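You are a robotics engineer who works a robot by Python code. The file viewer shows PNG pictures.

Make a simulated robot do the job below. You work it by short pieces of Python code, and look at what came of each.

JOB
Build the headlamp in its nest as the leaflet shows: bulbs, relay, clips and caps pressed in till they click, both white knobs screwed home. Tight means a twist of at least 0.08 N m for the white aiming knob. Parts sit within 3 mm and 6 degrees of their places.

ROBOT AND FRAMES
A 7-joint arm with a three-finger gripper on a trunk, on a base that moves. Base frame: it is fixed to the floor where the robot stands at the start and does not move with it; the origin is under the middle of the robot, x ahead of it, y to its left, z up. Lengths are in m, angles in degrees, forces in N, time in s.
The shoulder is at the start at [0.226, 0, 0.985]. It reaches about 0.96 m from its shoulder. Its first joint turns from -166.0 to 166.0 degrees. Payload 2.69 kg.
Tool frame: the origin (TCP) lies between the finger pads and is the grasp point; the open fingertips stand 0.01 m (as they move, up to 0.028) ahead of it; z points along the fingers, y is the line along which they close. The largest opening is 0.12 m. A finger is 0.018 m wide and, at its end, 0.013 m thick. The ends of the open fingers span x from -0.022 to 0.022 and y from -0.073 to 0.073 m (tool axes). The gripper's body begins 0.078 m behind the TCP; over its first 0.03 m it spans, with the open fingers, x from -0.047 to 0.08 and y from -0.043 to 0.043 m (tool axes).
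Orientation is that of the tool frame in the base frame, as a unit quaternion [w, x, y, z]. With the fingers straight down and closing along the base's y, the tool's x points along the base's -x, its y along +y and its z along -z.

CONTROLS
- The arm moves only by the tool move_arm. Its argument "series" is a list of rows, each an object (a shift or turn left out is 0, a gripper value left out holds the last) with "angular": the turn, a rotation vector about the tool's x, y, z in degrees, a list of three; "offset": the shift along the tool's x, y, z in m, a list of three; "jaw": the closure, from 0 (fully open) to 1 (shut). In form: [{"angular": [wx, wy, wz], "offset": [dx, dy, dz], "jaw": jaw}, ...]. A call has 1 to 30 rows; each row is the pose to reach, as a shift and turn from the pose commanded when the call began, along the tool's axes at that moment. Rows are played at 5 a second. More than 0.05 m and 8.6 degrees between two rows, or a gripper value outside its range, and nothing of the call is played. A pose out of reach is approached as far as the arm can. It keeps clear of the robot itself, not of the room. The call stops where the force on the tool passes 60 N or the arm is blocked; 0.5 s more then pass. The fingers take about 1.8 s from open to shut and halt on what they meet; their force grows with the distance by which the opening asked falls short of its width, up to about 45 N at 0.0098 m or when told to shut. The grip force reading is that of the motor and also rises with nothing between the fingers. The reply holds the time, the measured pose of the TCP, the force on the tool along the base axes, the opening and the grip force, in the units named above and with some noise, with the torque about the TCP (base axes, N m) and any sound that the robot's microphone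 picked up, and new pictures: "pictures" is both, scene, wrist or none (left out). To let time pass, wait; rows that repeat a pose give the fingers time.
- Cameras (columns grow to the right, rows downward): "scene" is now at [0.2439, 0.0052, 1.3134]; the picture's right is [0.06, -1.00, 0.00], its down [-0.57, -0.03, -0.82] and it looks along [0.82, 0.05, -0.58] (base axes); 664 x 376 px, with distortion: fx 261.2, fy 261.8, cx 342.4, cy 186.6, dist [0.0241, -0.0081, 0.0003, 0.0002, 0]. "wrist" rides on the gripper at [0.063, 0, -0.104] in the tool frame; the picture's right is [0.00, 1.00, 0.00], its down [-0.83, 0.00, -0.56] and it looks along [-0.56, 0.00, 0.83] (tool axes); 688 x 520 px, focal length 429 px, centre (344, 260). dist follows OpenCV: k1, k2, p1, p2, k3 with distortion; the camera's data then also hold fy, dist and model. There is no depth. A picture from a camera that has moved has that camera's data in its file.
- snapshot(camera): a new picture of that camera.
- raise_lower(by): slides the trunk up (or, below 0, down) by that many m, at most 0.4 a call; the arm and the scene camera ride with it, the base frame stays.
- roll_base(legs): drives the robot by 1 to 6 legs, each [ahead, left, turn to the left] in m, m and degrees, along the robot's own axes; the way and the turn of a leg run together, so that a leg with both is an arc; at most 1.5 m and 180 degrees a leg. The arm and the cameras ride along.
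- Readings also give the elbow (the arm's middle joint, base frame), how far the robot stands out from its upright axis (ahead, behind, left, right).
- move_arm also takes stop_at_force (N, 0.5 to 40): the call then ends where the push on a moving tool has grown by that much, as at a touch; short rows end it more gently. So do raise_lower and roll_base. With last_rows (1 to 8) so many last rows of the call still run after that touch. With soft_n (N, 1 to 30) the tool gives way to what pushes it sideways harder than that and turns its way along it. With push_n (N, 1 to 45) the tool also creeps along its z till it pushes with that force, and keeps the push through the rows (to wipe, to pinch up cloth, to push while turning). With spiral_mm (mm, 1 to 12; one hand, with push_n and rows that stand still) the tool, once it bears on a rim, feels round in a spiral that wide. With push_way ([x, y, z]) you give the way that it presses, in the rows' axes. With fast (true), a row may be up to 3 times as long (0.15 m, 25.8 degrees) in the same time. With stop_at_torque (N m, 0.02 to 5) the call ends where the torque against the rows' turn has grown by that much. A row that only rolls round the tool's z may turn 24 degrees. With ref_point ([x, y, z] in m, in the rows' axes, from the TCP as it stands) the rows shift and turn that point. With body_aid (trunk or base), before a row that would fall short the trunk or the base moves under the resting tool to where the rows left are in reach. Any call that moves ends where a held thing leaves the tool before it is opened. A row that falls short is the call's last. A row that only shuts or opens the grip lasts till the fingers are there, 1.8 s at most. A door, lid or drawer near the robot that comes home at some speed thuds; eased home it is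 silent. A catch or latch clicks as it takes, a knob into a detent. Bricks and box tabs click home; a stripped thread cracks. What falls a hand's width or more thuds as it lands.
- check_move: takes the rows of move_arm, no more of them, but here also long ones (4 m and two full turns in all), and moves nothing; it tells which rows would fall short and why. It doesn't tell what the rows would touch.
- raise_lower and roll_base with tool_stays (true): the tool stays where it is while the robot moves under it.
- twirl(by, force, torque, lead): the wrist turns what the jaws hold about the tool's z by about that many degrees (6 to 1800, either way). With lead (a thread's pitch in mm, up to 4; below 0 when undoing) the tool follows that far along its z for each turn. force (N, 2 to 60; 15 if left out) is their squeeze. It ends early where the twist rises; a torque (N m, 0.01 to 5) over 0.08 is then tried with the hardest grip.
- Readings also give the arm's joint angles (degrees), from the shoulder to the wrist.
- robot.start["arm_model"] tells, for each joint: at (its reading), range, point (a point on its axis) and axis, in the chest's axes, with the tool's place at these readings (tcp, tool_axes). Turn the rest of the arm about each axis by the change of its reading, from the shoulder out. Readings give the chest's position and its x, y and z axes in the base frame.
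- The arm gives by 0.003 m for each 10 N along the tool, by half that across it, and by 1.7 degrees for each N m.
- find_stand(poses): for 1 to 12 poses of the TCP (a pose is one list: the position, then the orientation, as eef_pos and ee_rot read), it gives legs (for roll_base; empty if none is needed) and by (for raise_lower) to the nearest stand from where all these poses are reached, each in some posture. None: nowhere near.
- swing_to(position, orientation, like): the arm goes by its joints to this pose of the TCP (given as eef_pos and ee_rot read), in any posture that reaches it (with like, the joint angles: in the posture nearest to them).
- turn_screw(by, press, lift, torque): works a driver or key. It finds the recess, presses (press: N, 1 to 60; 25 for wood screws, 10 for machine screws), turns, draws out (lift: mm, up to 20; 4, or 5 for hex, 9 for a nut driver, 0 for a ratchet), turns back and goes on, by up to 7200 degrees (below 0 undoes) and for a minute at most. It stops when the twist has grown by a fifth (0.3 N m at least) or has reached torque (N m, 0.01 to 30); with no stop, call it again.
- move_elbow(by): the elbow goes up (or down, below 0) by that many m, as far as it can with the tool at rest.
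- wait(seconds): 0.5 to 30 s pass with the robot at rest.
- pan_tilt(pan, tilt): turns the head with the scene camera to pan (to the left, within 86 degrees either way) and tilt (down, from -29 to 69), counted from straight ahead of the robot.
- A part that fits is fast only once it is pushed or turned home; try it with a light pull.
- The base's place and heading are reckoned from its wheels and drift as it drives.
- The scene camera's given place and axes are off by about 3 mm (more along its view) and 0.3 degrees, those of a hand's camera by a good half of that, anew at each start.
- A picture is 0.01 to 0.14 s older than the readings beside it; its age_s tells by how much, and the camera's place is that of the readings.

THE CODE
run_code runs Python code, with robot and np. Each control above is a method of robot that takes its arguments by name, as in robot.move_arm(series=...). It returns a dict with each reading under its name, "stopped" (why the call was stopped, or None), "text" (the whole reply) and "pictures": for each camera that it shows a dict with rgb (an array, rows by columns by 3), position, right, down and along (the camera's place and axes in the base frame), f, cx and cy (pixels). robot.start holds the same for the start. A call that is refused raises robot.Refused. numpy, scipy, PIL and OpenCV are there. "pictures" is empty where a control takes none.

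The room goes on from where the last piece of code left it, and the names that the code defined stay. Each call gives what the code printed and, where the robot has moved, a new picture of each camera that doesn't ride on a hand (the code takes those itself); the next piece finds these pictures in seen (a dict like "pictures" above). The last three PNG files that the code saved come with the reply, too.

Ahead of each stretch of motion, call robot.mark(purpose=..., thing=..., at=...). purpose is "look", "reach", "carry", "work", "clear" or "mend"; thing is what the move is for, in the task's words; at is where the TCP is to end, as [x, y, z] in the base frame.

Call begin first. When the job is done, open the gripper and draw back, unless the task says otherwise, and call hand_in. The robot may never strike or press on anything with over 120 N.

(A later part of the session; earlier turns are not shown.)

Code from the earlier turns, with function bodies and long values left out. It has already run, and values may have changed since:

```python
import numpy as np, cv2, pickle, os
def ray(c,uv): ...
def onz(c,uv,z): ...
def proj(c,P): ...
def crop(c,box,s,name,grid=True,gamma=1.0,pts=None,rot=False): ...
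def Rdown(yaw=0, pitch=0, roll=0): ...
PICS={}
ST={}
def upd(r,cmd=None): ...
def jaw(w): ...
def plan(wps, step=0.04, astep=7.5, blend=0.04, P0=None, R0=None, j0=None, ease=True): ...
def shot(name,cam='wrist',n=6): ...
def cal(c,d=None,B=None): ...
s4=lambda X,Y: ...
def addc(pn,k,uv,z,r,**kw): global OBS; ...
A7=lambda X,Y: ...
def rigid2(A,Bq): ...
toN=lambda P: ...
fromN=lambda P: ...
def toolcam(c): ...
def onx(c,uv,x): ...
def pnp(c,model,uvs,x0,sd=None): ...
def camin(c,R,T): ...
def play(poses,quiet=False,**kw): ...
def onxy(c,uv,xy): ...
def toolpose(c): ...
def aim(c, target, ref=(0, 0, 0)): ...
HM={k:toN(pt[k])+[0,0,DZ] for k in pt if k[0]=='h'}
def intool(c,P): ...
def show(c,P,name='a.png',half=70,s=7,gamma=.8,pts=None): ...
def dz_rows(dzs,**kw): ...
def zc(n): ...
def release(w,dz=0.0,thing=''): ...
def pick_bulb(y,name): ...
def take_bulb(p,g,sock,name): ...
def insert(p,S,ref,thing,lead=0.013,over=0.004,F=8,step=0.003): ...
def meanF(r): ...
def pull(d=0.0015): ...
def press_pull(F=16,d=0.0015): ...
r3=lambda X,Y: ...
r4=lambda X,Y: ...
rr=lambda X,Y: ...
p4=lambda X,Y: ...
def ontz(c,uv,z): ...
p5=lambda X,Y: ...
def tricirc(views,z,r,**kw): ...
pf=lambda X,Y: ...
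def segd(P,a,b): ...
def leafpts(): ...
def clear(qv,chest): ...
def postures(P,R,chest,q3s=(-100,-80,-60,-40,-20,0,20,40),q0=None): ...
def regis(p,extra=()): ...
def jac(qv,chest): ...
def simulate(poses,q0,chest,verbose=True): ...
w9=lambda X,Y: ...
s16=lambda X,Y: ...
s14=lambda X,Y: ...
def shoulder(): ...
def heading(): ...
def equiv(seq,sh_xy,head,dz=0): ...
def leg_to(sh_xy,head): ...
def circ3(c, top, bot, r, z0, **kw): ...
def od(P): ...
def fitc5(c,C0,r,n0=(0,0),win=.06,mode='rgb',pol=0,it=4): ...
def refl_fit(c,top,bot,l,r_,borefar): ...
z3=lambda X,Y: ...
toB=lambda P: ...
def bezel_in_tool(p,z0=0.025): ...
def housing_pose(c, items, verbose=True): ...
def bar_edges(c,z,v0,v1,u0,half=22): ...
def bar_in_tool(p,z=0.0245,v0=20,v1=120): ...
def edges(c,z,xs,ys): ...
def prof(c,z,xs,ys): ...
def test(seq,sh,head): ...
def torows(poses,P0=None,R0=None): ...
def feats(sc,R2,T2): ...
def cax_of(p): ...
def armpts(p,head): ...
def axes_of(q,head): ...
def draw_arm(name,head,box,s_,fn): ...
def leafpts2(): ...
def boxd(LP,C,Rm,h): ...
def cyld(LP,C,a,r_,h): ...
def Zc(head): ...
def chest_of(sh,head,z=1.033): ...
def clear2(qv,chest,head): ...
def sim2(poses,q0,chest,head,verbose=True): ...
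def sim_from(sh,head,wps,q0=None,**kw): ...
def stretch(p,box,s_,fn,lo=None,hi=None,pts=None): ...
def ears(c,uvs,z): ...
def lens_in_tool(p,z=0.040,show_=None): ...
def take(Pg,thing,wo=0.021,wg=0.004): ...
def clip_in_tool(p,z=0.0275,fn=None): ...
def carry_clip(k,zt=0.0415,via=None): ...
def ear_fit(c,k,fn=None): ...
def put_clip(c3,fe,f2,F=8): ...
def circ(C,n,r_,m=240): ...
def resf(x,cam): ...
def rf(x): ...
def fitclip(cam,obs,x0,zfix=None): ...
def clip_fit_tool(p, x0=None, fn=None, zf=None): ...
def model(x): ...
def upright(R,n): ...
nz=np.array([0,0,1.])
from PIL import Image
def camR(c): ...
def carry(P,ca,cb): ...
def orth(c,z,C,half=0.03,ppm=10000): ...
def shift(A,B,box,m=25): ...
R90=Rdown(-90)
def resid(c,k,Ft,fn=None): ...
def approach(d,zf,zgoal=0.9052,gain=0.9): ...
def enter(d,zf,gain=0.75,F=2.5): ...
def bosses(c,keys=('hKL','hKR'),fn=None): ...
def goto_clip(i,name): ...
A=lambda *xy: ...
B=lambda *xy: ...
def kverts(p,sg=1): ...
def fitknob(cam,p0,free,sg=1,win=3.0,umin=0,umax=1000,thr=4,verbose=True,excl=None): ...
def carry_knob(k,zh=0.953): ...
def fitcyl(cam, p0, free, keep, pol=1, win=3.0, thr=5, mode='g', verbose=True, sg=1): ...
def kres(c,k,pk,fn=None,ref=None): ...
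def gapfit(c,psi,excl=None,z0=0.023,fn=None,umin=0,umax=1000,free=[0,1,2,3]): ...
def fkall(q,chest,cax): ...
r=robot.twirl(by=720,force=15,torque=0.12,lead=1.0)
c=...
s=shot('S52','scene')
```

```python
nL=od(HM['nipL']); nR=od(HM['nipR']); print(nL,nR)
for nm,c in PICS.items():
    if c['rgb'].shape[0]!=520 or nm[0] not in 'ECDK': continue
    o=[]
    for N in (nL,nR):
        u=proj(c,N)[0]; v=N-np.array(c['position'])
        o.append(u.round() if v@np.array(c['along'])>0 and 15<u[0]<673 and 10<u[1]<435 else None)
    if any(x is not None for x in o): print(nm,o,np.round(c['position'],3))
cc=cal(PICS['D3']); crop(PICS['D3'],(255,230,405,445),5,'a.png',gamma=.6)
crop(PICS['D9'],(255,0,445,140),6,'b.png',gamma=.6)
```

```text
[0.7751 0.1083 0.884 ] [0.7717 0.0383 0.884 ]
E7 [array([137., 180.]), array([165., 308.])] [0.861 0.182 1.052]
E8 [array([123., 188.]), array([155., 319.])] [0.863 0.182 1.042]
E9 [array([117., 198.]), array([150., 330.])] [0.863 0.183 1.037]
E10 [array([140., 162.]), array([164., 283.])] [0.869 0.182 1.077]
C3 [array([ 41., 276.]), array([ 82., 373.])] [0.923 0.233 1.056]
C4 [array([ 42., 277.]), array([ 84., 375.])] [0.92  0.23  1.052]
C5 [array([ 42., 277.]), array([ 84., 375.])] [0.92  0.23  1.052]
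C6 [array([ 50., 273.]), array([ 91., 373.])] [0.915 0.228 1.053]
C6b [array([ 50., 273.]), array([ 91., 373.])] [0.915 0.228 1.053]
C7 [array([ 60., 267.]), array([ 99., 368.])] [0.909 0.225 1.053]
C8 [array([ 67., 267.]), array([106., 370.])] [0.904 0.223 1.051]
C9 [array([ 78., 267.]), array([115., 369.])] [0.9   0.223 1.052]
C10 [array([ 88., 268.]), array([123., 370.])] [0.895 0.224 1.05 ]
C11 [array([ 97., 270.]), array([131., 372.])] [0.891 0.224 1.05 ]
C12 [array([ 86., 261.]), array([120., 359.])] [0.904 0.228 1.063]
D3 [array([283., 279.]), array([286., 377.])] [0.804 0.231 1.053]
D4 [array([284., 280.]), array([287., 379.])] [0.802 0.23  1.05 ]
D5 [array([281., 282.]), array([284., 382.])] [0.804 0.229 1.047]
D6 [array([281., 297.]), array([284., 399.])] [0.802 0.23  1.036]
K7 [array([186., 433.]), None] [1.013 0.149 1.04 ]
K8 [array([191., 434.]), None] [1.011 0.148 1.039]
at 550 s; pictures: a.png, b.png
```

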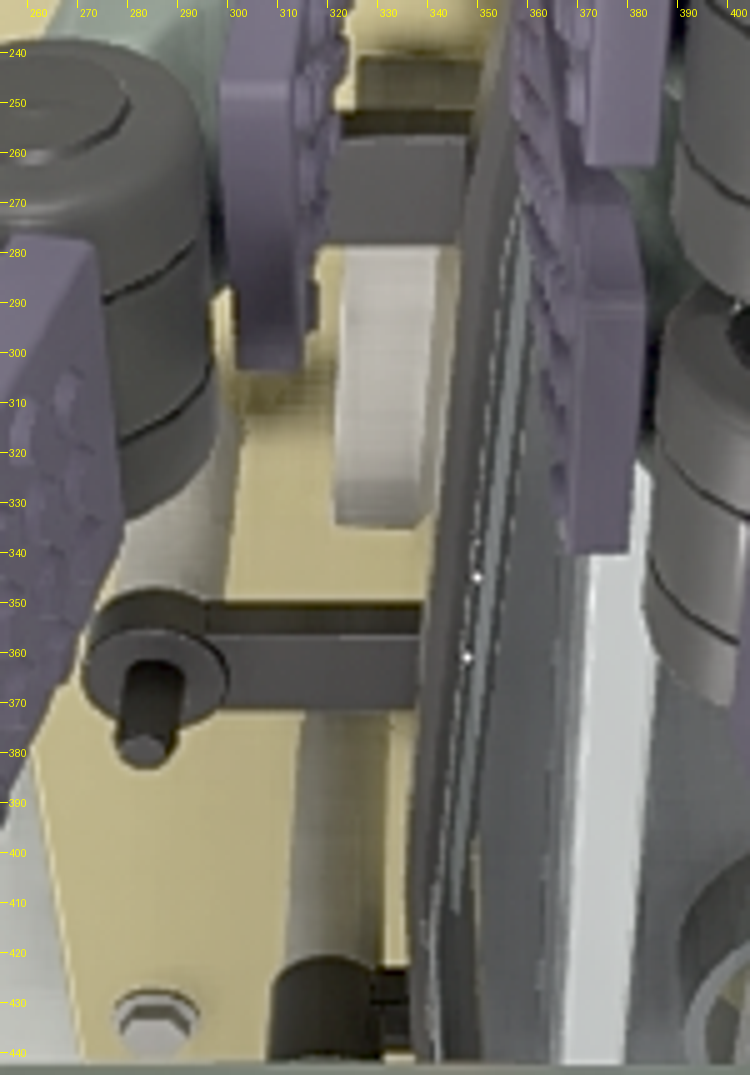

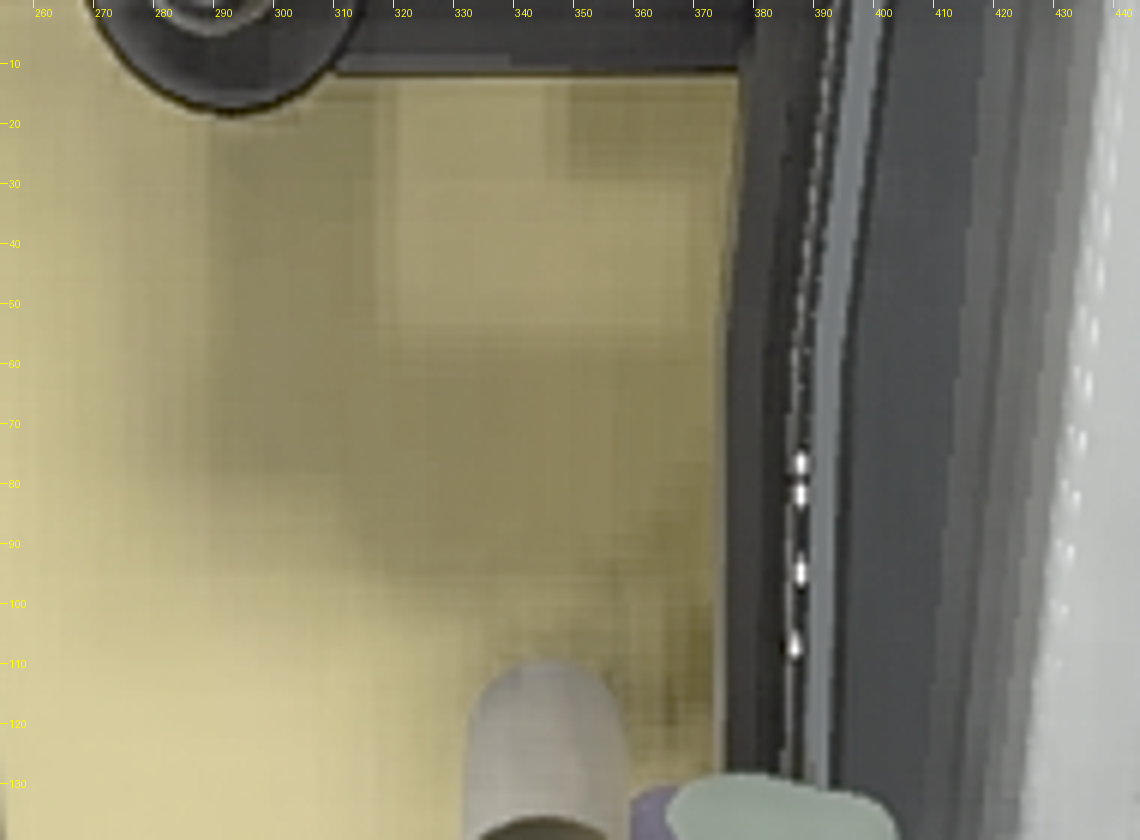

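```python
c3=cal(PICS['D3']); c9=cal(PICS['D9'])
for uv in [(349,258),(346,290),(343,320),(339,355),(337,385),(335.5,415)]: print('D3 edge',onz(c3,uv,0.892).round(4),onz(c3,uv,0.8985).round(4))
for uv in [(377.5,10),(374.5,60),(373,120)]: print('D9 edge',onz(c9,uv,0.892).round(4),onz(c9,uv,0.8985).round(4))
print('nipR top D3',onz(c3,(283.3,379.3),0.884),'base',onz(c3,(285.3,365.3),0.872))
crop(PICS['E9'],(70,150,220,360),5,'a.png',gamma=.6)
crop(PICS['D3'],(262,340,308,392),18,'b.png',gamma=.6)
# finger outer face in tool frame while holding clip 2
tc=toolcam(PICS['D3'])
crop(PICS['D3'],(340,115,480,275),6,'c.png')
for uv,z in [((403,133),0.031),((421,186),0.0),((465,205),-0.005)]:
    o,v=ray(tc,uv); t=(0.022-o[0])/v[0]; print(uv,(o+t*v).round(4))
```

```text
D3 edge [0.8076 0.1263 0.892 ] [0.8074 0.1306 0.8985]
D3 edge [0.8065 0.1082 0.892 ] [0.8063 0.1133 0.8985]
D3 edge [0.8052 0.0895 0.892 ] [0.8051 0.0953 0.8985]
D3 edge [0.8033 0.0651 0.892 ] [0.8033 0.0719 0.8985]
D3 edge [0.8023 0.0415 0.892 ] [0.8024 0.0493 0.8985]
D3 edge [0.8014 0.0151 0.892 ] [0.8015 0.0239 0.8985]
D9 edge [0.8009 0.0311 0.892 ] [0.8005 0.0316 0.8985]
D9 edge [0.8007 0.0162 0.892 ] [0.8002 0.0172 0.8985]
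D9 edge [ 0.8011 -0.0043  0.892 ] [ 0.8006 -0.0025  0.8985]
nipR top D3 [0.7712 0.0368 0.884 ] base [0.771  0.0353 0.872 ]
(403, 133) [0.022  0.0187 0.0289]
(421, 186) [ 0.022   0.0183 -0.0106]
(465, 205) [ 0.022   0.0263 -0.0203]
at 550 s; pictures: a.png, b.png, c.png
```

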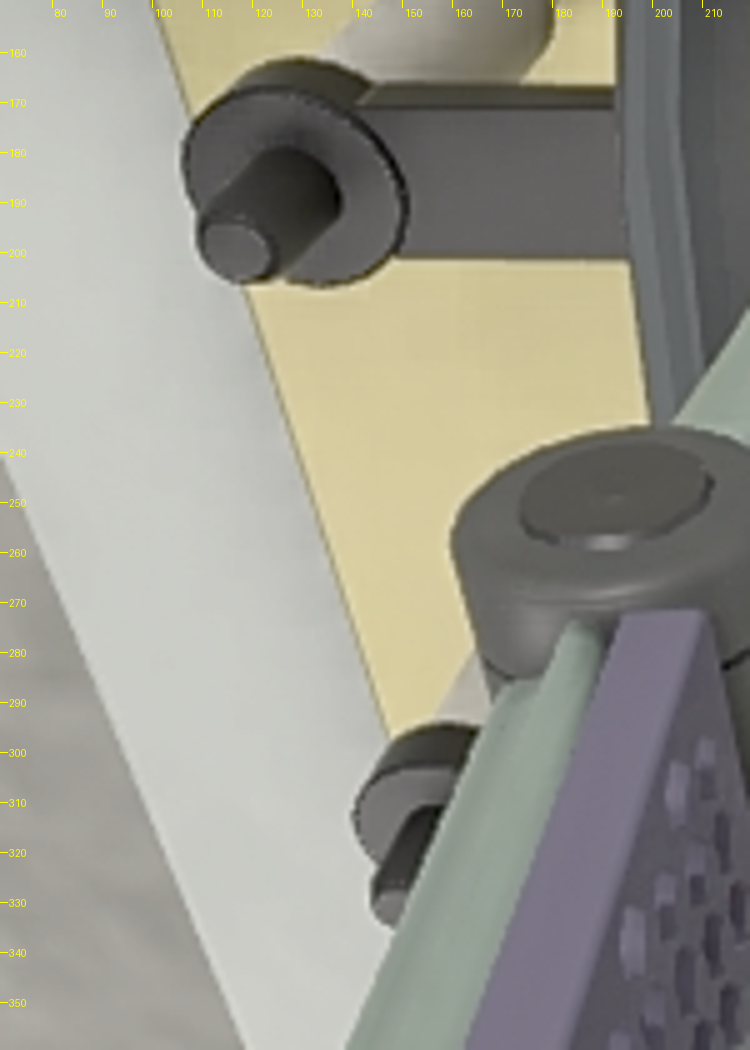

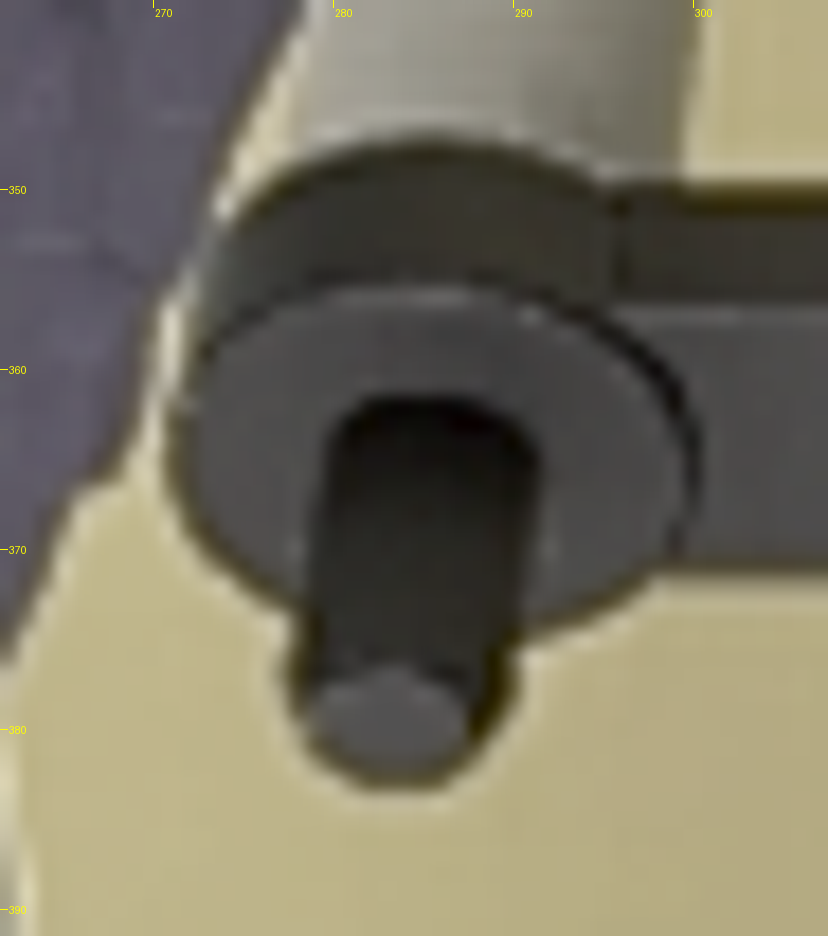

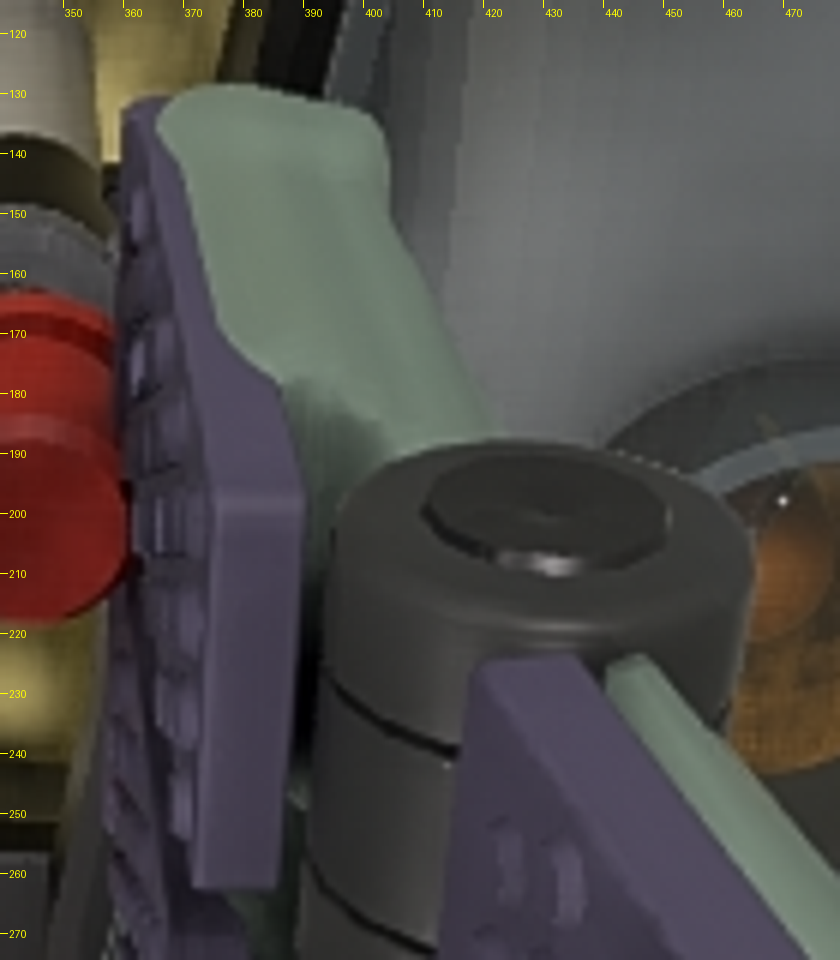

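```python
CP1=np.array([0.802,-0.190]); P=ST['cP'].copy(); Ph=np.r_[CP1+[-0.0003,-0.0005],0.888]
wps=[(P+[0,0,0.024],None,jaw(0.039)),(P+[-0.025,-0.015,0.042],Rdown(-192),jaw(0.036)),(np.array([0.835,-0.085,0.972]),Rdown(-125),jaw(0.030)),(Ph+[0.002,0.012,0.045],R90,jaw(0.028)),(Ph+[0,0,0.015],R90,None),(Ph,R90,None)]
pl=plan(wps,step=0.035,astep=8.2,blend=0.02); print(len(pl))
s_=sim2(pl+[(Ph-[0,0,0.03],R90,None)],ST['q'],ST['chest'],heading())
for x,p_ in zip(s_,pl): print(p_[0].round(3),x[0].round(0),round(x[1],3),x[2],x[3].round(3))
print(robot.check_move(series=torows(pl+[(Ph-[0,0,0.03],R90,None)]))['text'])
```

```text
18
end q [  88.   86.  -75.   79.  -97.  104. -121.] elbow [0.52  0.022 1.013] min clearance 0.09 grip at row 18 of 19 end 0.09 min elbow z 1.013
[0.964 0.039 0.95 ] [ 73.  98. -74. 100. -78. 104.  38.] 0.095 grip [0.616 0.017 1.091]
[0.954 0.033 0.963] [ 74.  99. -72. 100. -78. 106.  31.] 0.096 grip [0.609 0.018 1.094]
[0.943 0.025 0.97 ] [ 75.  99. -71. 100. -78. 107.  21.] 0.098 grip [0.599 0.018 1.094]
[0.93  0.015 0.973] [ 77.  98. -70. 100. -78. 108.  12.] 0.098 grip [0.589 0.017 1.091]
[0.918 0.002 0.973] [ 78.  97. -69. 100. -79. 109.   2.] 0.098 grip [0.578 0.017 1.086]
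[ 0.906 -0.011  0.973] [ 80.  96. -69.  99. -80. 110.  -9.] 0.099 grip [0.568 0.017 1.081]
[ 0.893 -0.024  0.973] [ 81.  96. -68.  99. -81. 110. -19.] 0.102 grip [0.559 0.018 1.077]
[ 0.881 -0.037  0.973] [ 83.  95. -68.  98. -81. 111. -29.] 0.105 grip [0.55  0.019 1.074]
[ 0.868 -0.05   0.972] [ 84.  95. -67.  97. -82. 112. -40.] 0.109 grip [0.541 0.02  1.07 ]
[ 0.856 -0.063  0.972] [ 85.  94. -67.  96. -83. 112. -50.] 0.114 grip [0.533 0.021 1.068]
[ 0.844 -0.076  0.972] [ 87.  94. -67.  95. -84. 113. -61.] 0.12 grip [0.526 0.022 1.065]
[ 0.833 -0.092  0.968] [ 87.  93. -67.  93. -85. 113. -72.] 0.123 grip [0.521 0.023 1.062]
[ 0.826 -0.113  0.96 ] [ 88.  93. -68.  90. -87. 112. -84.] 0.121 grip [0.52  0.023 1.058]
[ 0.818 -0.135  0.951] [ 88.  92. -69.  86. -89. 111. -95.] 0.12 grip [0.52  0.023 1.055]
[ 0.811 -0.156  0.942] [  87.   92.  -70.   83.  -91.  110. -107.] 0.121 grip [0.522 0.022 1.053]
[ 0.805 -0.176  0.932] [  87.   92.  -71.   79.  -92.  109. -119.] 0.124 grip [0.525 0.021 1.05 ]
[ 0.802 -0.19   0.903] [  87.   90.  -73.   77.  -94.  107. -121.] 0.112 grip [0.526 0.021 1.037]
[ 0.802 -0.19   0.888] [  87.   88.  -74.   78.  -95.  106. -121.] 0.105 grip [0.524 0.021 1.029]
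every row is in reach
at 550 s; pictures: scene
```

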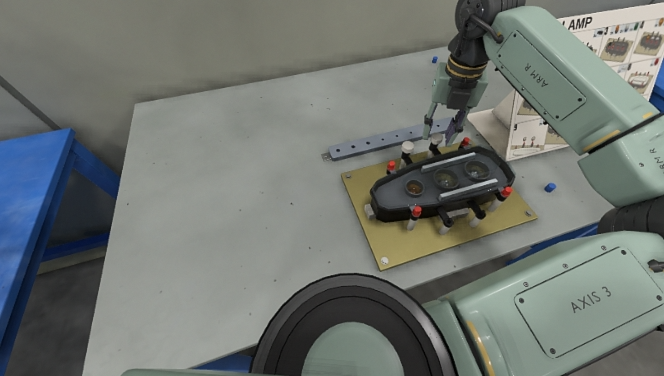

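```python
robot.mark(purpose='reach',thing='blue cap',at=[float(CP1[0]),float(CP1[1]),0.8575])
r=play(pl+[pl[-1]])
c=shot('P1'); cc=cal(c)
pc,oc=fitcyl(cc,[CP1[0],CP1[1],0.818,0.0078,0.0165],[0,1,3,4],lambda d,q:True,win=7,sg=-1); print(toolpose(c)[0])
show(cc,np.r_[CP1,0.828],'a.png',half=55,s=8,pts=oc); Image.fromarray(c['rgb']).save('b.png')
```

```text
t 554.1 P [0.8018, -0.1913, 0.8897] ypr [-90.2   0.2   0.1] F [0.9, -0.3, -0.4] T [0.02, -0.05, 0.01] w 0.0283 g 0.1 q [88.7, 97.3, -84.4, 77.8, -84.2, 96.9, -121.3]  
   > joints allow a turn about the tool's z of: [290.0, -50.0]
cyl [ 0.803  -0.192   0.818   0.0079  0.0155] rms 0.23 99
[ 0.8035 -0.1926  0.8889]
at 554 s; pictures: scene, a.png, b.png
```

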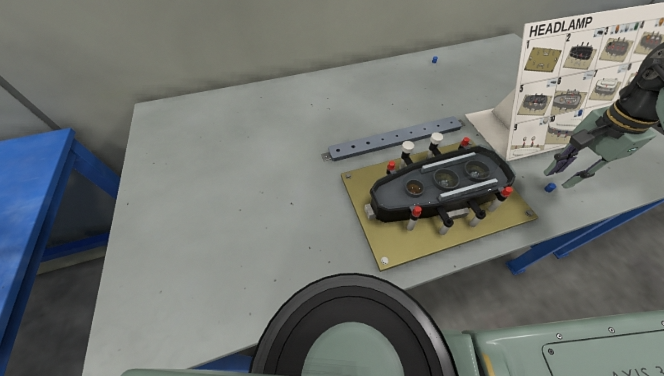

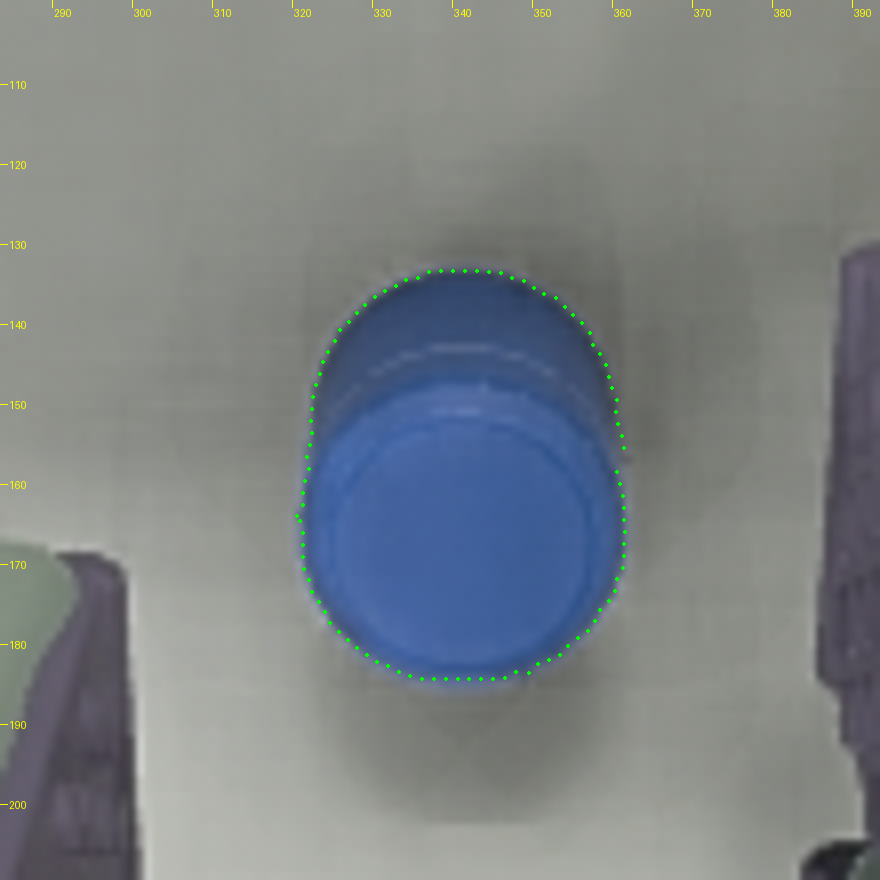

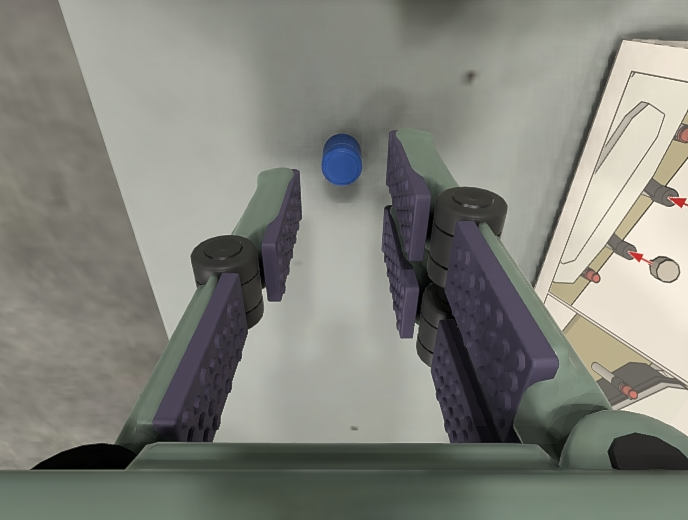

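```python
Pg=aim(c,pc[:3],(0.0006,0.0004,0.039)); print(Pg,ST['cP'])
r=take(Pg,'blue cap',wo=0.024,wg=0.0065)
c=shot('P2'); T,R=toolpose(c); zc=(T[2]+ST['P'][2]-0.0005)/2-0.818; print(T,zc)
tc=toolcam(c)
pt,ot=fitcyl(tc,[0.0006,0.0004,zc,0.0079,0.0158],[0,1,4],lambda d,q:abs(d[0])<14,win=5,sg=1)
show(tc,pt[:3]-[0,0,0.008],'a.png',half=55,s=8,pts=ot)
```

```text
[ 0.8008 -0.1904  0.8561] [ 0.8017 -0.1905  0.888 ]
t 555.4 P [0.7997, -0.1881, 0.8573] ypr [-90.2   0.2   0.1] F [-1.1, -0.1, 0.3] T [0.02, -0.01, -0.03] w 0.0245 g 0.0 q [89.7, 95.0, -86.2, 79.9, -86.0, 94.5, -120.6]  
   > joints allow a turn about the tool's z of: [290.0, -50.0]
t 556.5 P [0.7999, -0.1886, 0.8572] ypr [-90.2   0.2   0.1] F [-0.7, -0.3, -0.4] T [0.03, 0.02, -0.03] w 0.0155 g 29.9 q [89.6, 95.0, -86.3, 79.8, -86.0, 94.4, -120.6]  
   > mean force: [0.03, -0.03, 0.17]
   > joints allow a turn about the tool's z of: [290.0, -50.0]
[ 0.7995 -0.1904  0.8563] 0.038501443879667585
cyl [-0.0009  0.0001  0.0385  0.0079  0.0152] rms 0.25 39
at 557 s; pictures: scene, a.png
```

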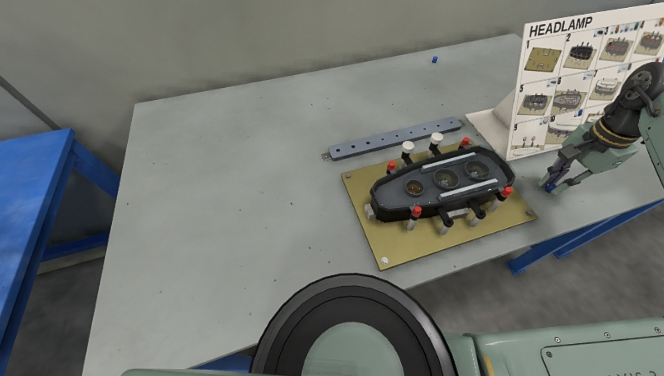

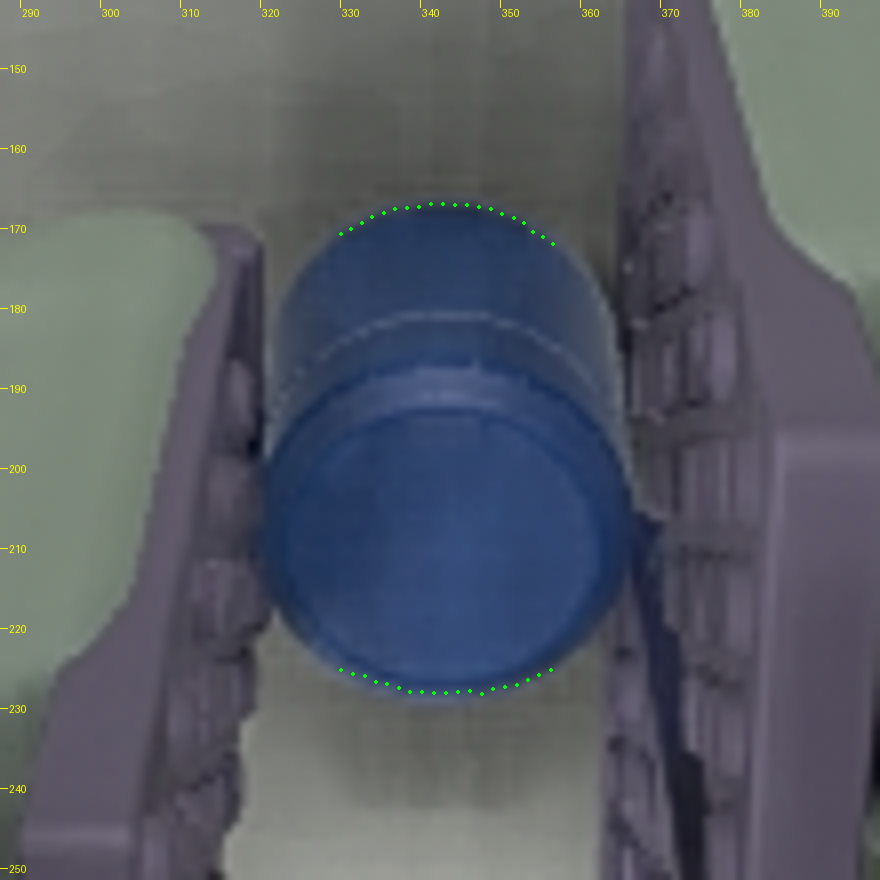

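```python
P=ST['cP'].copy(); N=od(HM['nipL']); Ph=np.array([N[0]-0.0003,N[1]+0.0003,0.932])
wps=[(P+[0,0,0.03],None,None),(np.array([0.792,-0.12,0.955]),None,None),(np.array([0.782,-0.02,0.965]),None,None),(Ph+[0,-0.006,0.028],None,None),(Ph,None,None)]
pl=plan(wps,step=0.035,blend=0.025)
s_=sim2(pl+[(Ph-[0,0,0.022],R90,None)],ST['q'],ST['chest'],heading())
ck=robot.check_move(series=torows(pl+[(Ph-[0,0,0.022],ST['cR'],None)]))['text']; print(ck)
if 'every row' in ck:
    robot.mark(purpose='carry',thing='blue cap',at=[float(N[0]),float(N[1]),0.911])
    r=play(pl+[pl[-1]])
    c=shot('P3'); cc=cal(c); tc=toolcam(c)
    show(cc,N+[0,0,0.004],'a.png',half=55,s=8,pts=np.r_[proj(cc,circ(N,nz,0.003,20)),proj(cc,circ(N-[0,0,0.012],nz,0.009,40))],gamma=.6); Image.fromarray(c['rgb']).save('b.png'); print(toolpose(c)[0])
```

```text
end q [107. 101. -72. 136. -69.  94. -80.] elbow [0.416 0.076 1.11 ] min clearance 0.099 grip at row 0 of 13 end 0.252 min elbow z 1.07
every row is in reach
t 559.4 P [0.7741, 0.1083, 0.9319] ypr [-90.2   0.2   0.1] F [0.6, 0.0, -0.4] T [0.0, 0.01, -0.02] w 0.0155 g 30.0 q [107.6, 105.2, -69.9, 134.6, -65.4, 93.1, -80.6]  
   > joints allow a turn about the tool's z of: [30.0, -100.0]
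[0.7743 0.1077 0.9319]
at 559 s; pictures: scene, a.png, b.png
```

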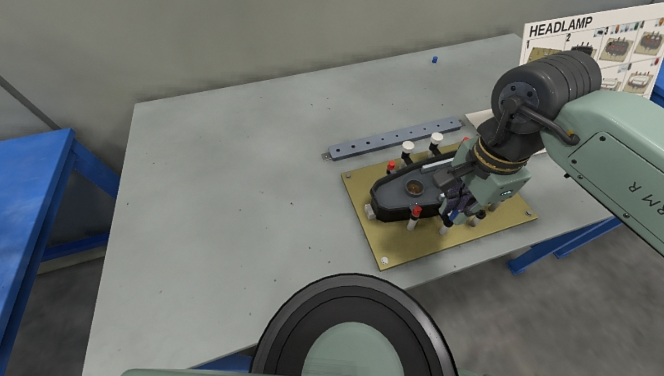

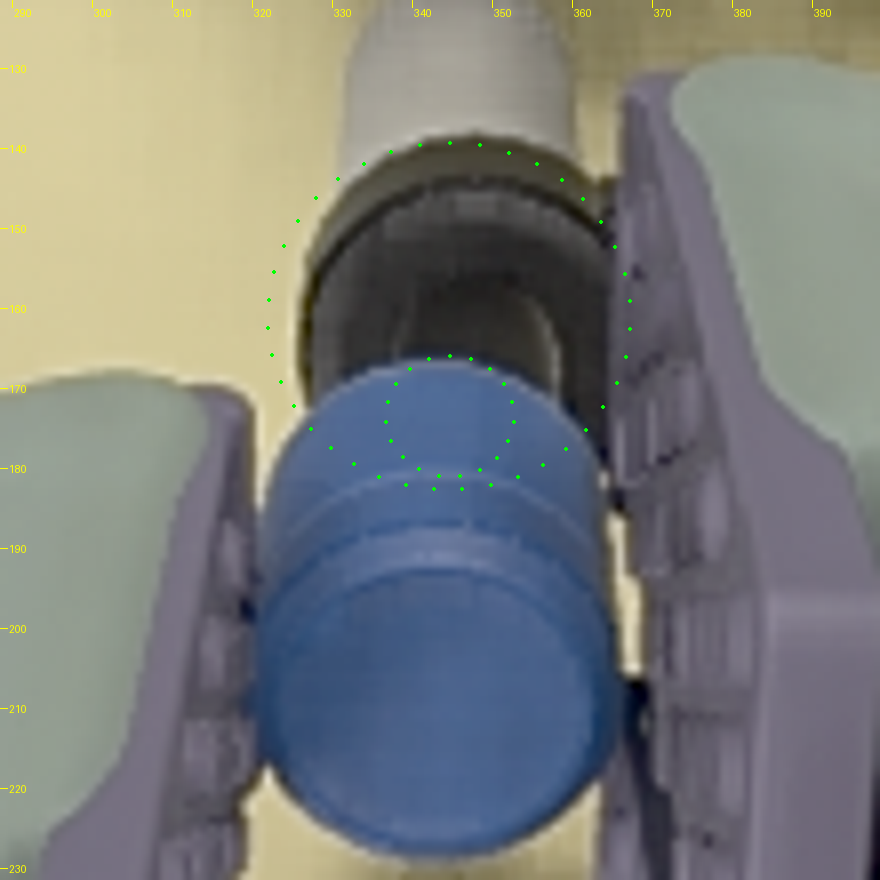

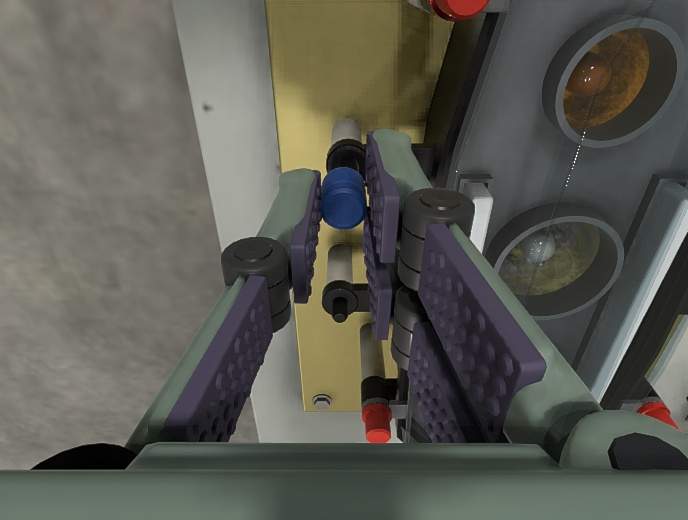

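```python
cc=cal(PICS['P3']); NR=od(HM['nipR'])
bR,oR=fitcyl(cc,[NR[0],NR[1]-0.0015,0.872,0.0085,0.006],[0,1,3,4],lambda d,q:d[0]<8 and not(d[1]>8 and abs(d[0])<9),win=5)
crop(PICS['P3'],(315,272,365,328),16,'a.png',gamma=.6,pts=np.r_[oR,proj(cc,circ(bR[:3],nz,bR[3],40)),proj(cc,circ(bR[:3]+[0,0,0.012],nz,0.0033,20)),proj(cc,circ(bR[:3],nz,0.0033,20))])
bL,oL=fitcyl(cc,[N[0]+0.001,N[1]-0.0015,0.872,bR[3],bR[4]],[0,1],lambda d,q:d[0]<10 and q[1]<168,win=5)
crop(PICS['P3'],(318,130,372,184),16,'b.png',gamma=.5,pts=np.r_[oL,proj(cc,circ(bL[:3],nz,bL[3],40)),proj(cc,circ(bL[:3],nz,0.0033,20))])
print(bL[:2]-bR[:2],(N-NR)[:2])
pt,ot=fitcyl(toolcam(PICS['P3']),pt,[0,1,4],lambda d,q:abs(d[0])<14 and d[1]>0,win=3,sg=1) if False else (pt,None)
T,R=toolpose(PICS['P3']); cb=T+R@pt[:3]; print('cap bottom',cb,'offset',((bL[:2]-cb[:2])*1000).round(2))
crop(PICS['P3'],(310,155,376,235),10,'c.png',pts=np.r_[proj(toolcam(PICS['P3']),circ(pt[:3],nz,0.0079,40)),proj(toolcam(PICS['P3']),circ(pt[:3]-[0,0,pt[4]],nz,0.0079,40))])
```

```text
cyl [0.7729 0.0358 0.872  0.0089 0.0069] rms 0.1 39
cyl [0.7764 0.1065 0.872  0.0089 0.0069] rms 0.14 36
[0.0034 0.0707] [0.0034 0.07  ]
cap bottom [0.7745 0.1067 0.8934] offset [ 1.9  -0.19]
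at 559 s; pictures: a.png, b.png, c.png
```

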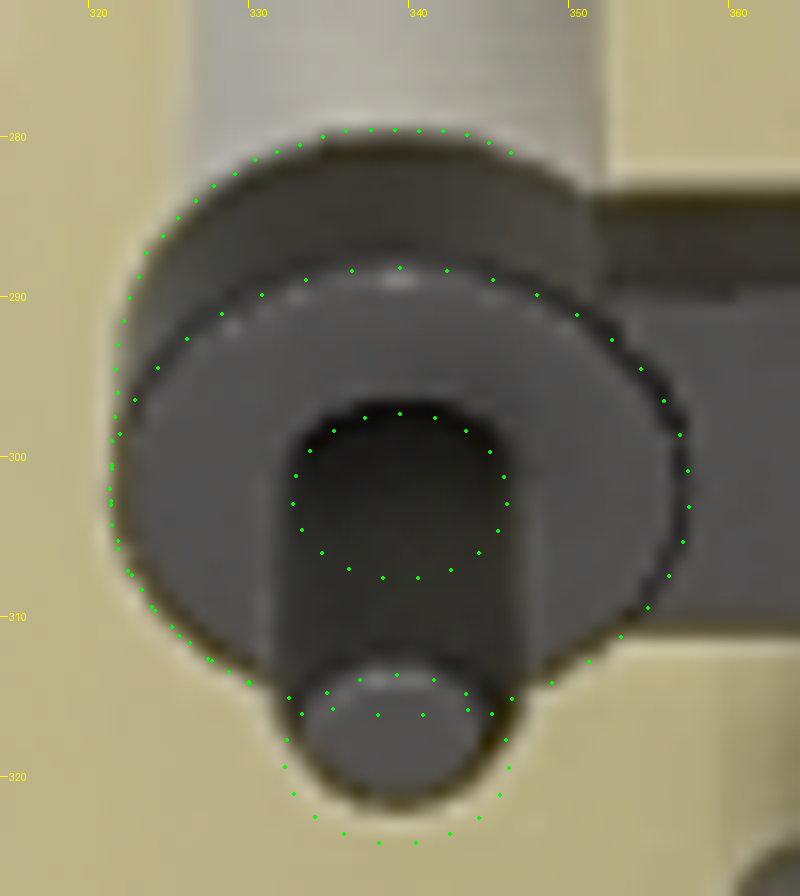

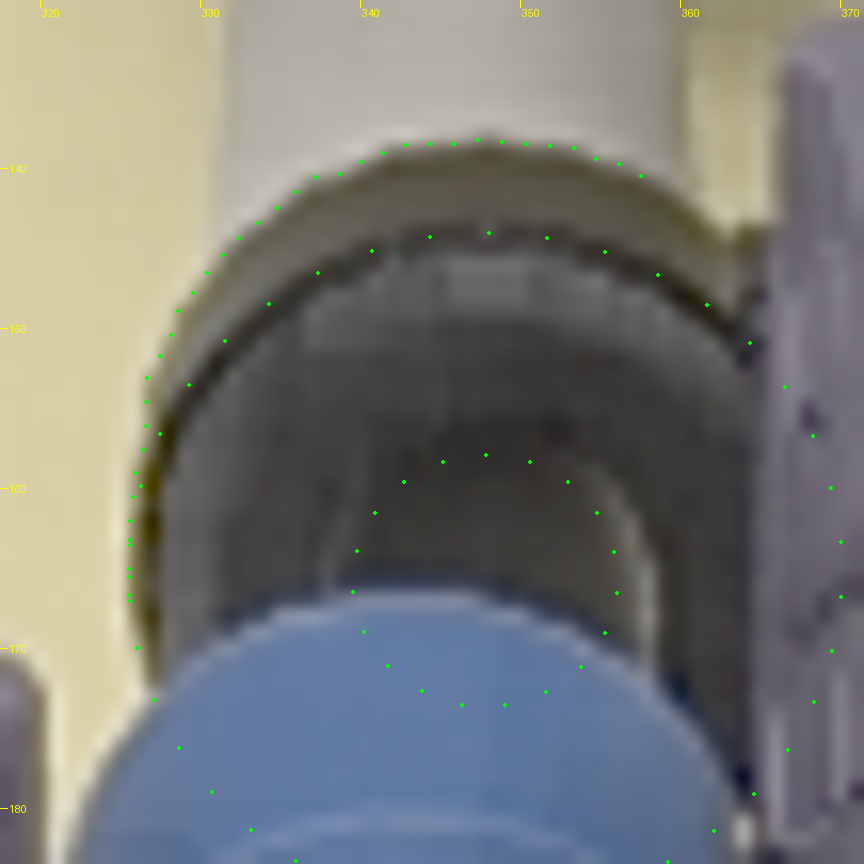

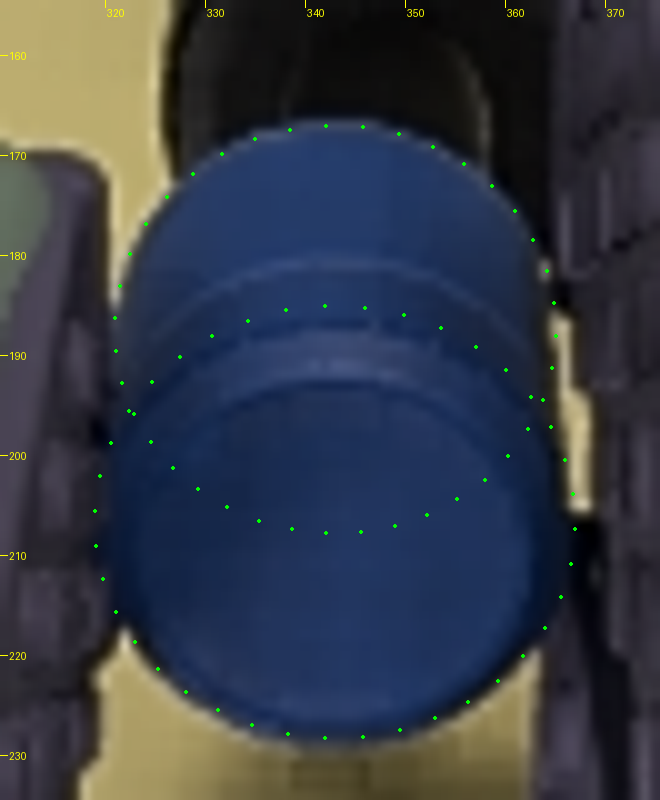

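```python
def nres(c,k,pt,fn=None,ref=None):
    cc_=cal(c); N_=od(HM[k]); T,R=toolpose(c); cb=T+R@pt[:3]
    p,o=fitcyl(cc_,[cb[0],cb[1],0.874,0.0088,0.0068],[0,1],lambda d,q:d[0]<10 and d[1]<0 and q[1]<166,win=7)
    d=p[:2]-cb[:2]; print('offset mm',(d*1000).round(2),'cap bottom over tip',round((cb[2]-0.8845)*1000,1),'model',N_[:2],'fit',p[:2])
    if ref:
        Er=od(HM[ref]); pr,_=fitcyl(cc_,[*(p[:2]+(Er-N_)[:2]),0.874,0.0088,0.0068],[0,1],lambda d,q:d[0]<8 and not(d[1]>8 and abs(d[0])<9),verbose=False); print('base err mm',((p[:2]-pr[:2])-(N_-Er)[:2]).round(4)*1000)
    if fn: show(cc_,p[:3]+[0,0,0.008],fn,half=45,s=9,pts=o,gamma=.6)
    return d,cb[2]
pt[0]+=0.0001
d,zb=nres(PICS['P3'],'nipL',pt,ref='nipR')
robot.mark(purpose='work',thing='blue cap',at=[0.7762,0.1085,0.9125])
r=approach(d,zb,zgoal=0.8875,gain=0.8)
c=shot('P4'); d,zb=nres(c,'nipL',pt,'a.png',ref='nipR')
```

```text
cyl [0.7764 0.1073 0.874  0.0088 0.0068] rms 0.15 32
offset mm [1.89 0.51] cap bottom over tip 8.9 model [0.7751 0.1083] fit [0.7764 0.1073]
base err mm [-0.  -0.2]
t 560.4 P [0.7756, 0.1099, 0.9269] ypr [-90.2   0.2   0.1] F [-0.2, 0.0, 0.3] T [-0.01, 0.0, 0.01] w 0.0155 g 30.3 q [107.1, 105.0, -70.7, 135.1, -66.1, 92.5, -80.1]  
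   > joints allow a turn about the tool's z of: [30.0, -100.0]
cyl [0.7756 0.1085 0.874  0.0088 0.0068] rms 0.11 29
offset mm [-0.14 -0.85] cap bottom over tip 3.3 model [0.7751 0.1083] fit [0.7756 0.1085]
base err mm [-0.  -0.1]
at 560 s; pictures: scene, a.png
```

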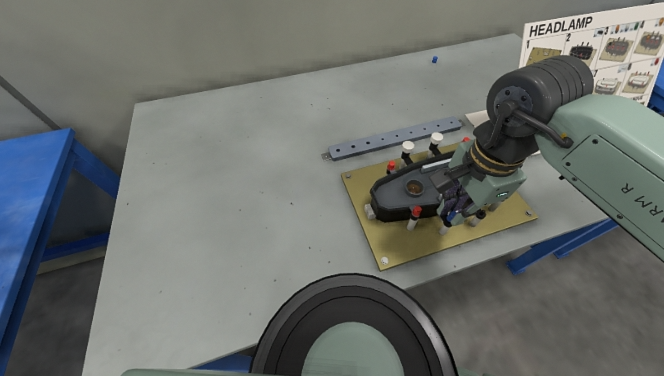

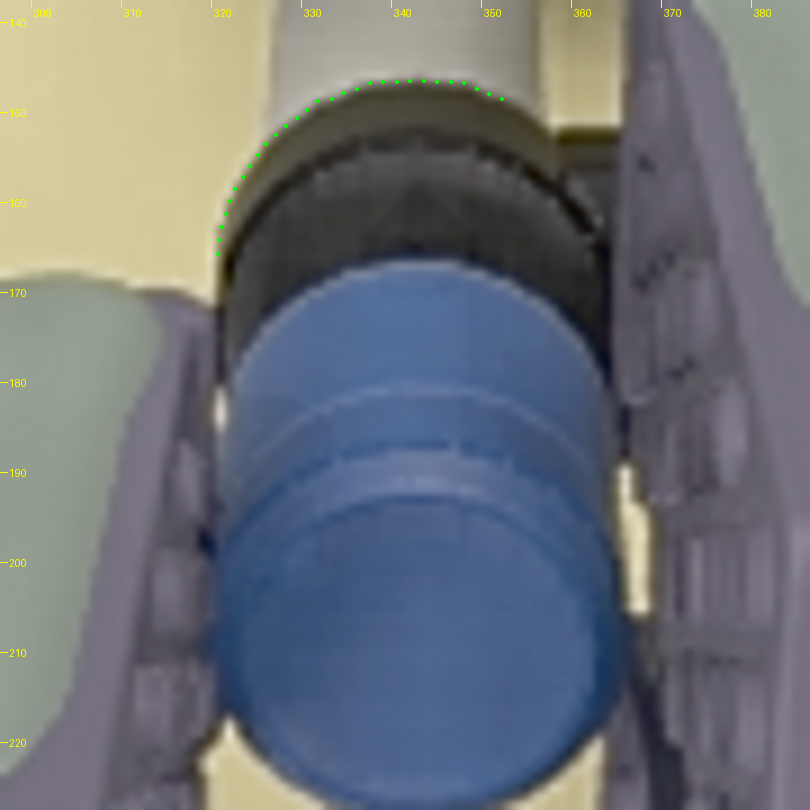

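```python
P0=ST['cP'].copy()
r=play([(P0+[d[0]*0.6,d[1]*0.65,z],ST['cR'],None) for z in [-0.0007,-0.002,-0.0033,-0.0046,-0.006,-0.008,-0.010,-0.012,-0.014,-0.016]],stop_at_force=4); print((ST['cP']-P0).round(4))
c=shot('P5'); d,zb=nres(c,'nipL',pt,'a.png',ref='nipR')
```

```text
t 562.9 P [0.7762, 0.1091, 0.9163] ypr [-90.2   0.2   0.1] F [-0.5, 0.0, 0.7] T [0.01, -0.03, 0.01] w 0.0155 g 29.4 q [107.1, 104.3, -72.3, 135.7, -67.7, 91.7, -79.9] STOP: stopped in row 10: the force on the tool changed by as much as was asked; the commanded pose now lies on the row's line, as far along as the tool got
   > joints allow a turn about the tool's z of: [40.0, -100.0]
   > stopped in row 10: the force on the tool changed by as much as was asked; the commanded pose now lies on the row's line, as far along as the tool got
[-0.0001 -0.0006 -0.0098]
cyl [0.7771 0.1084 0.874  0.0088 0.0068] rms 0.12 23
offset mm [-0.05 -0.05] cap bottom over tip -8.1 model [0.7751 0.1083] fit [0.7771 0.1084]
base err mm [-0.2 -0.4]
at 563 s; pictures: scene, a.png
```

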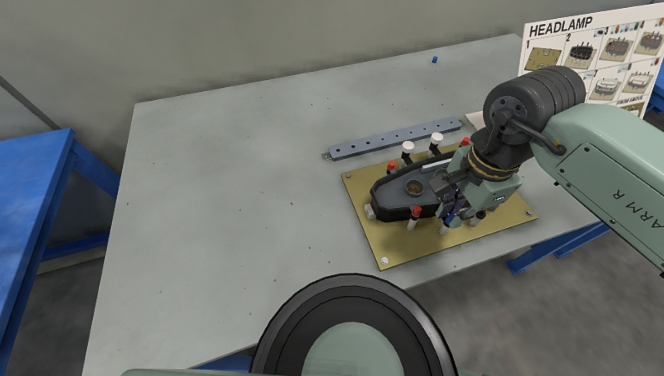

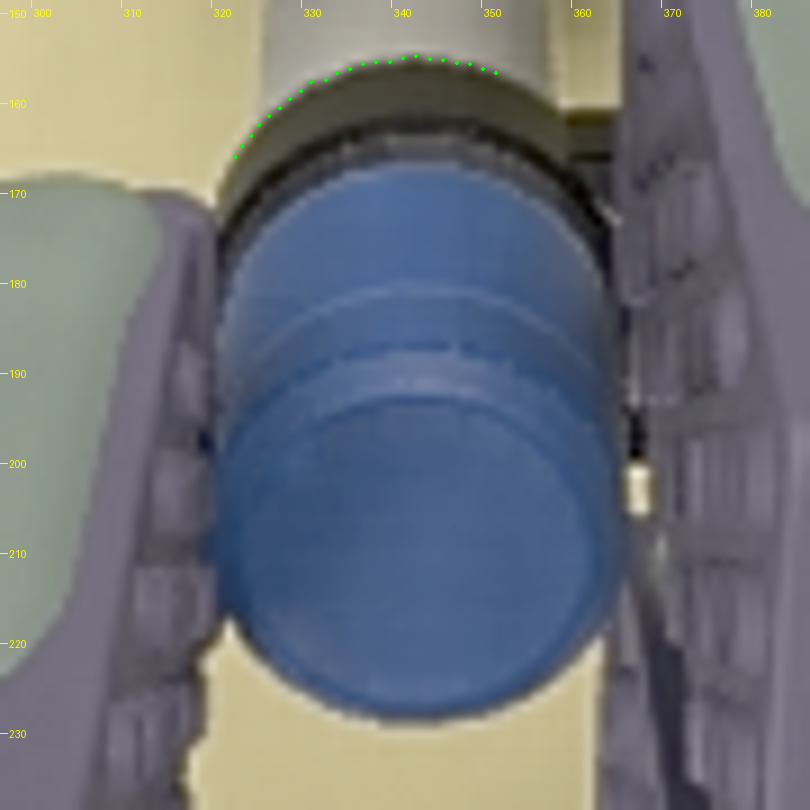

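```python
r=dz_rows([-0.0015,-0.003,-0.0045,-0.006,-0.007,-0.007,-0.007],stop_at_force=16)
c=shot('P6'); show(cal(c),np.array([0.7765,0.1083,0.882]),'a.png',half=45,s=9,gamma=.6); T,R=toolpose(c); print(T+R@pt[:3])
```

```text
t 564.6 P [0.7758, 0.1093, 0.9142] ypr [-90.2   0.2   0. ] F [-1.8, 1.4, 2.4] T [0.01, 0.07, -0.02] w 0.0155 g 30.1 q [106.9, 104.2, -72.5, 135.7, -67.9, 91.7, -79.7] STOP: stopped in row 6: the force on the tool changed by as much as was asked; the commanded pose now lies on the row's line, as far along as the tool got
   > joints allow a turn about the tool's z of: [40.0, -100.0]
   > heard: snap
   > stopped in row 6: the force on the tool changed by as much as was asked; the commanded pose now lies on the row's line, as far along as the tool got
[0.7768 0.1089 0.8752]
at 565 s; pictures: scene, a.png
```

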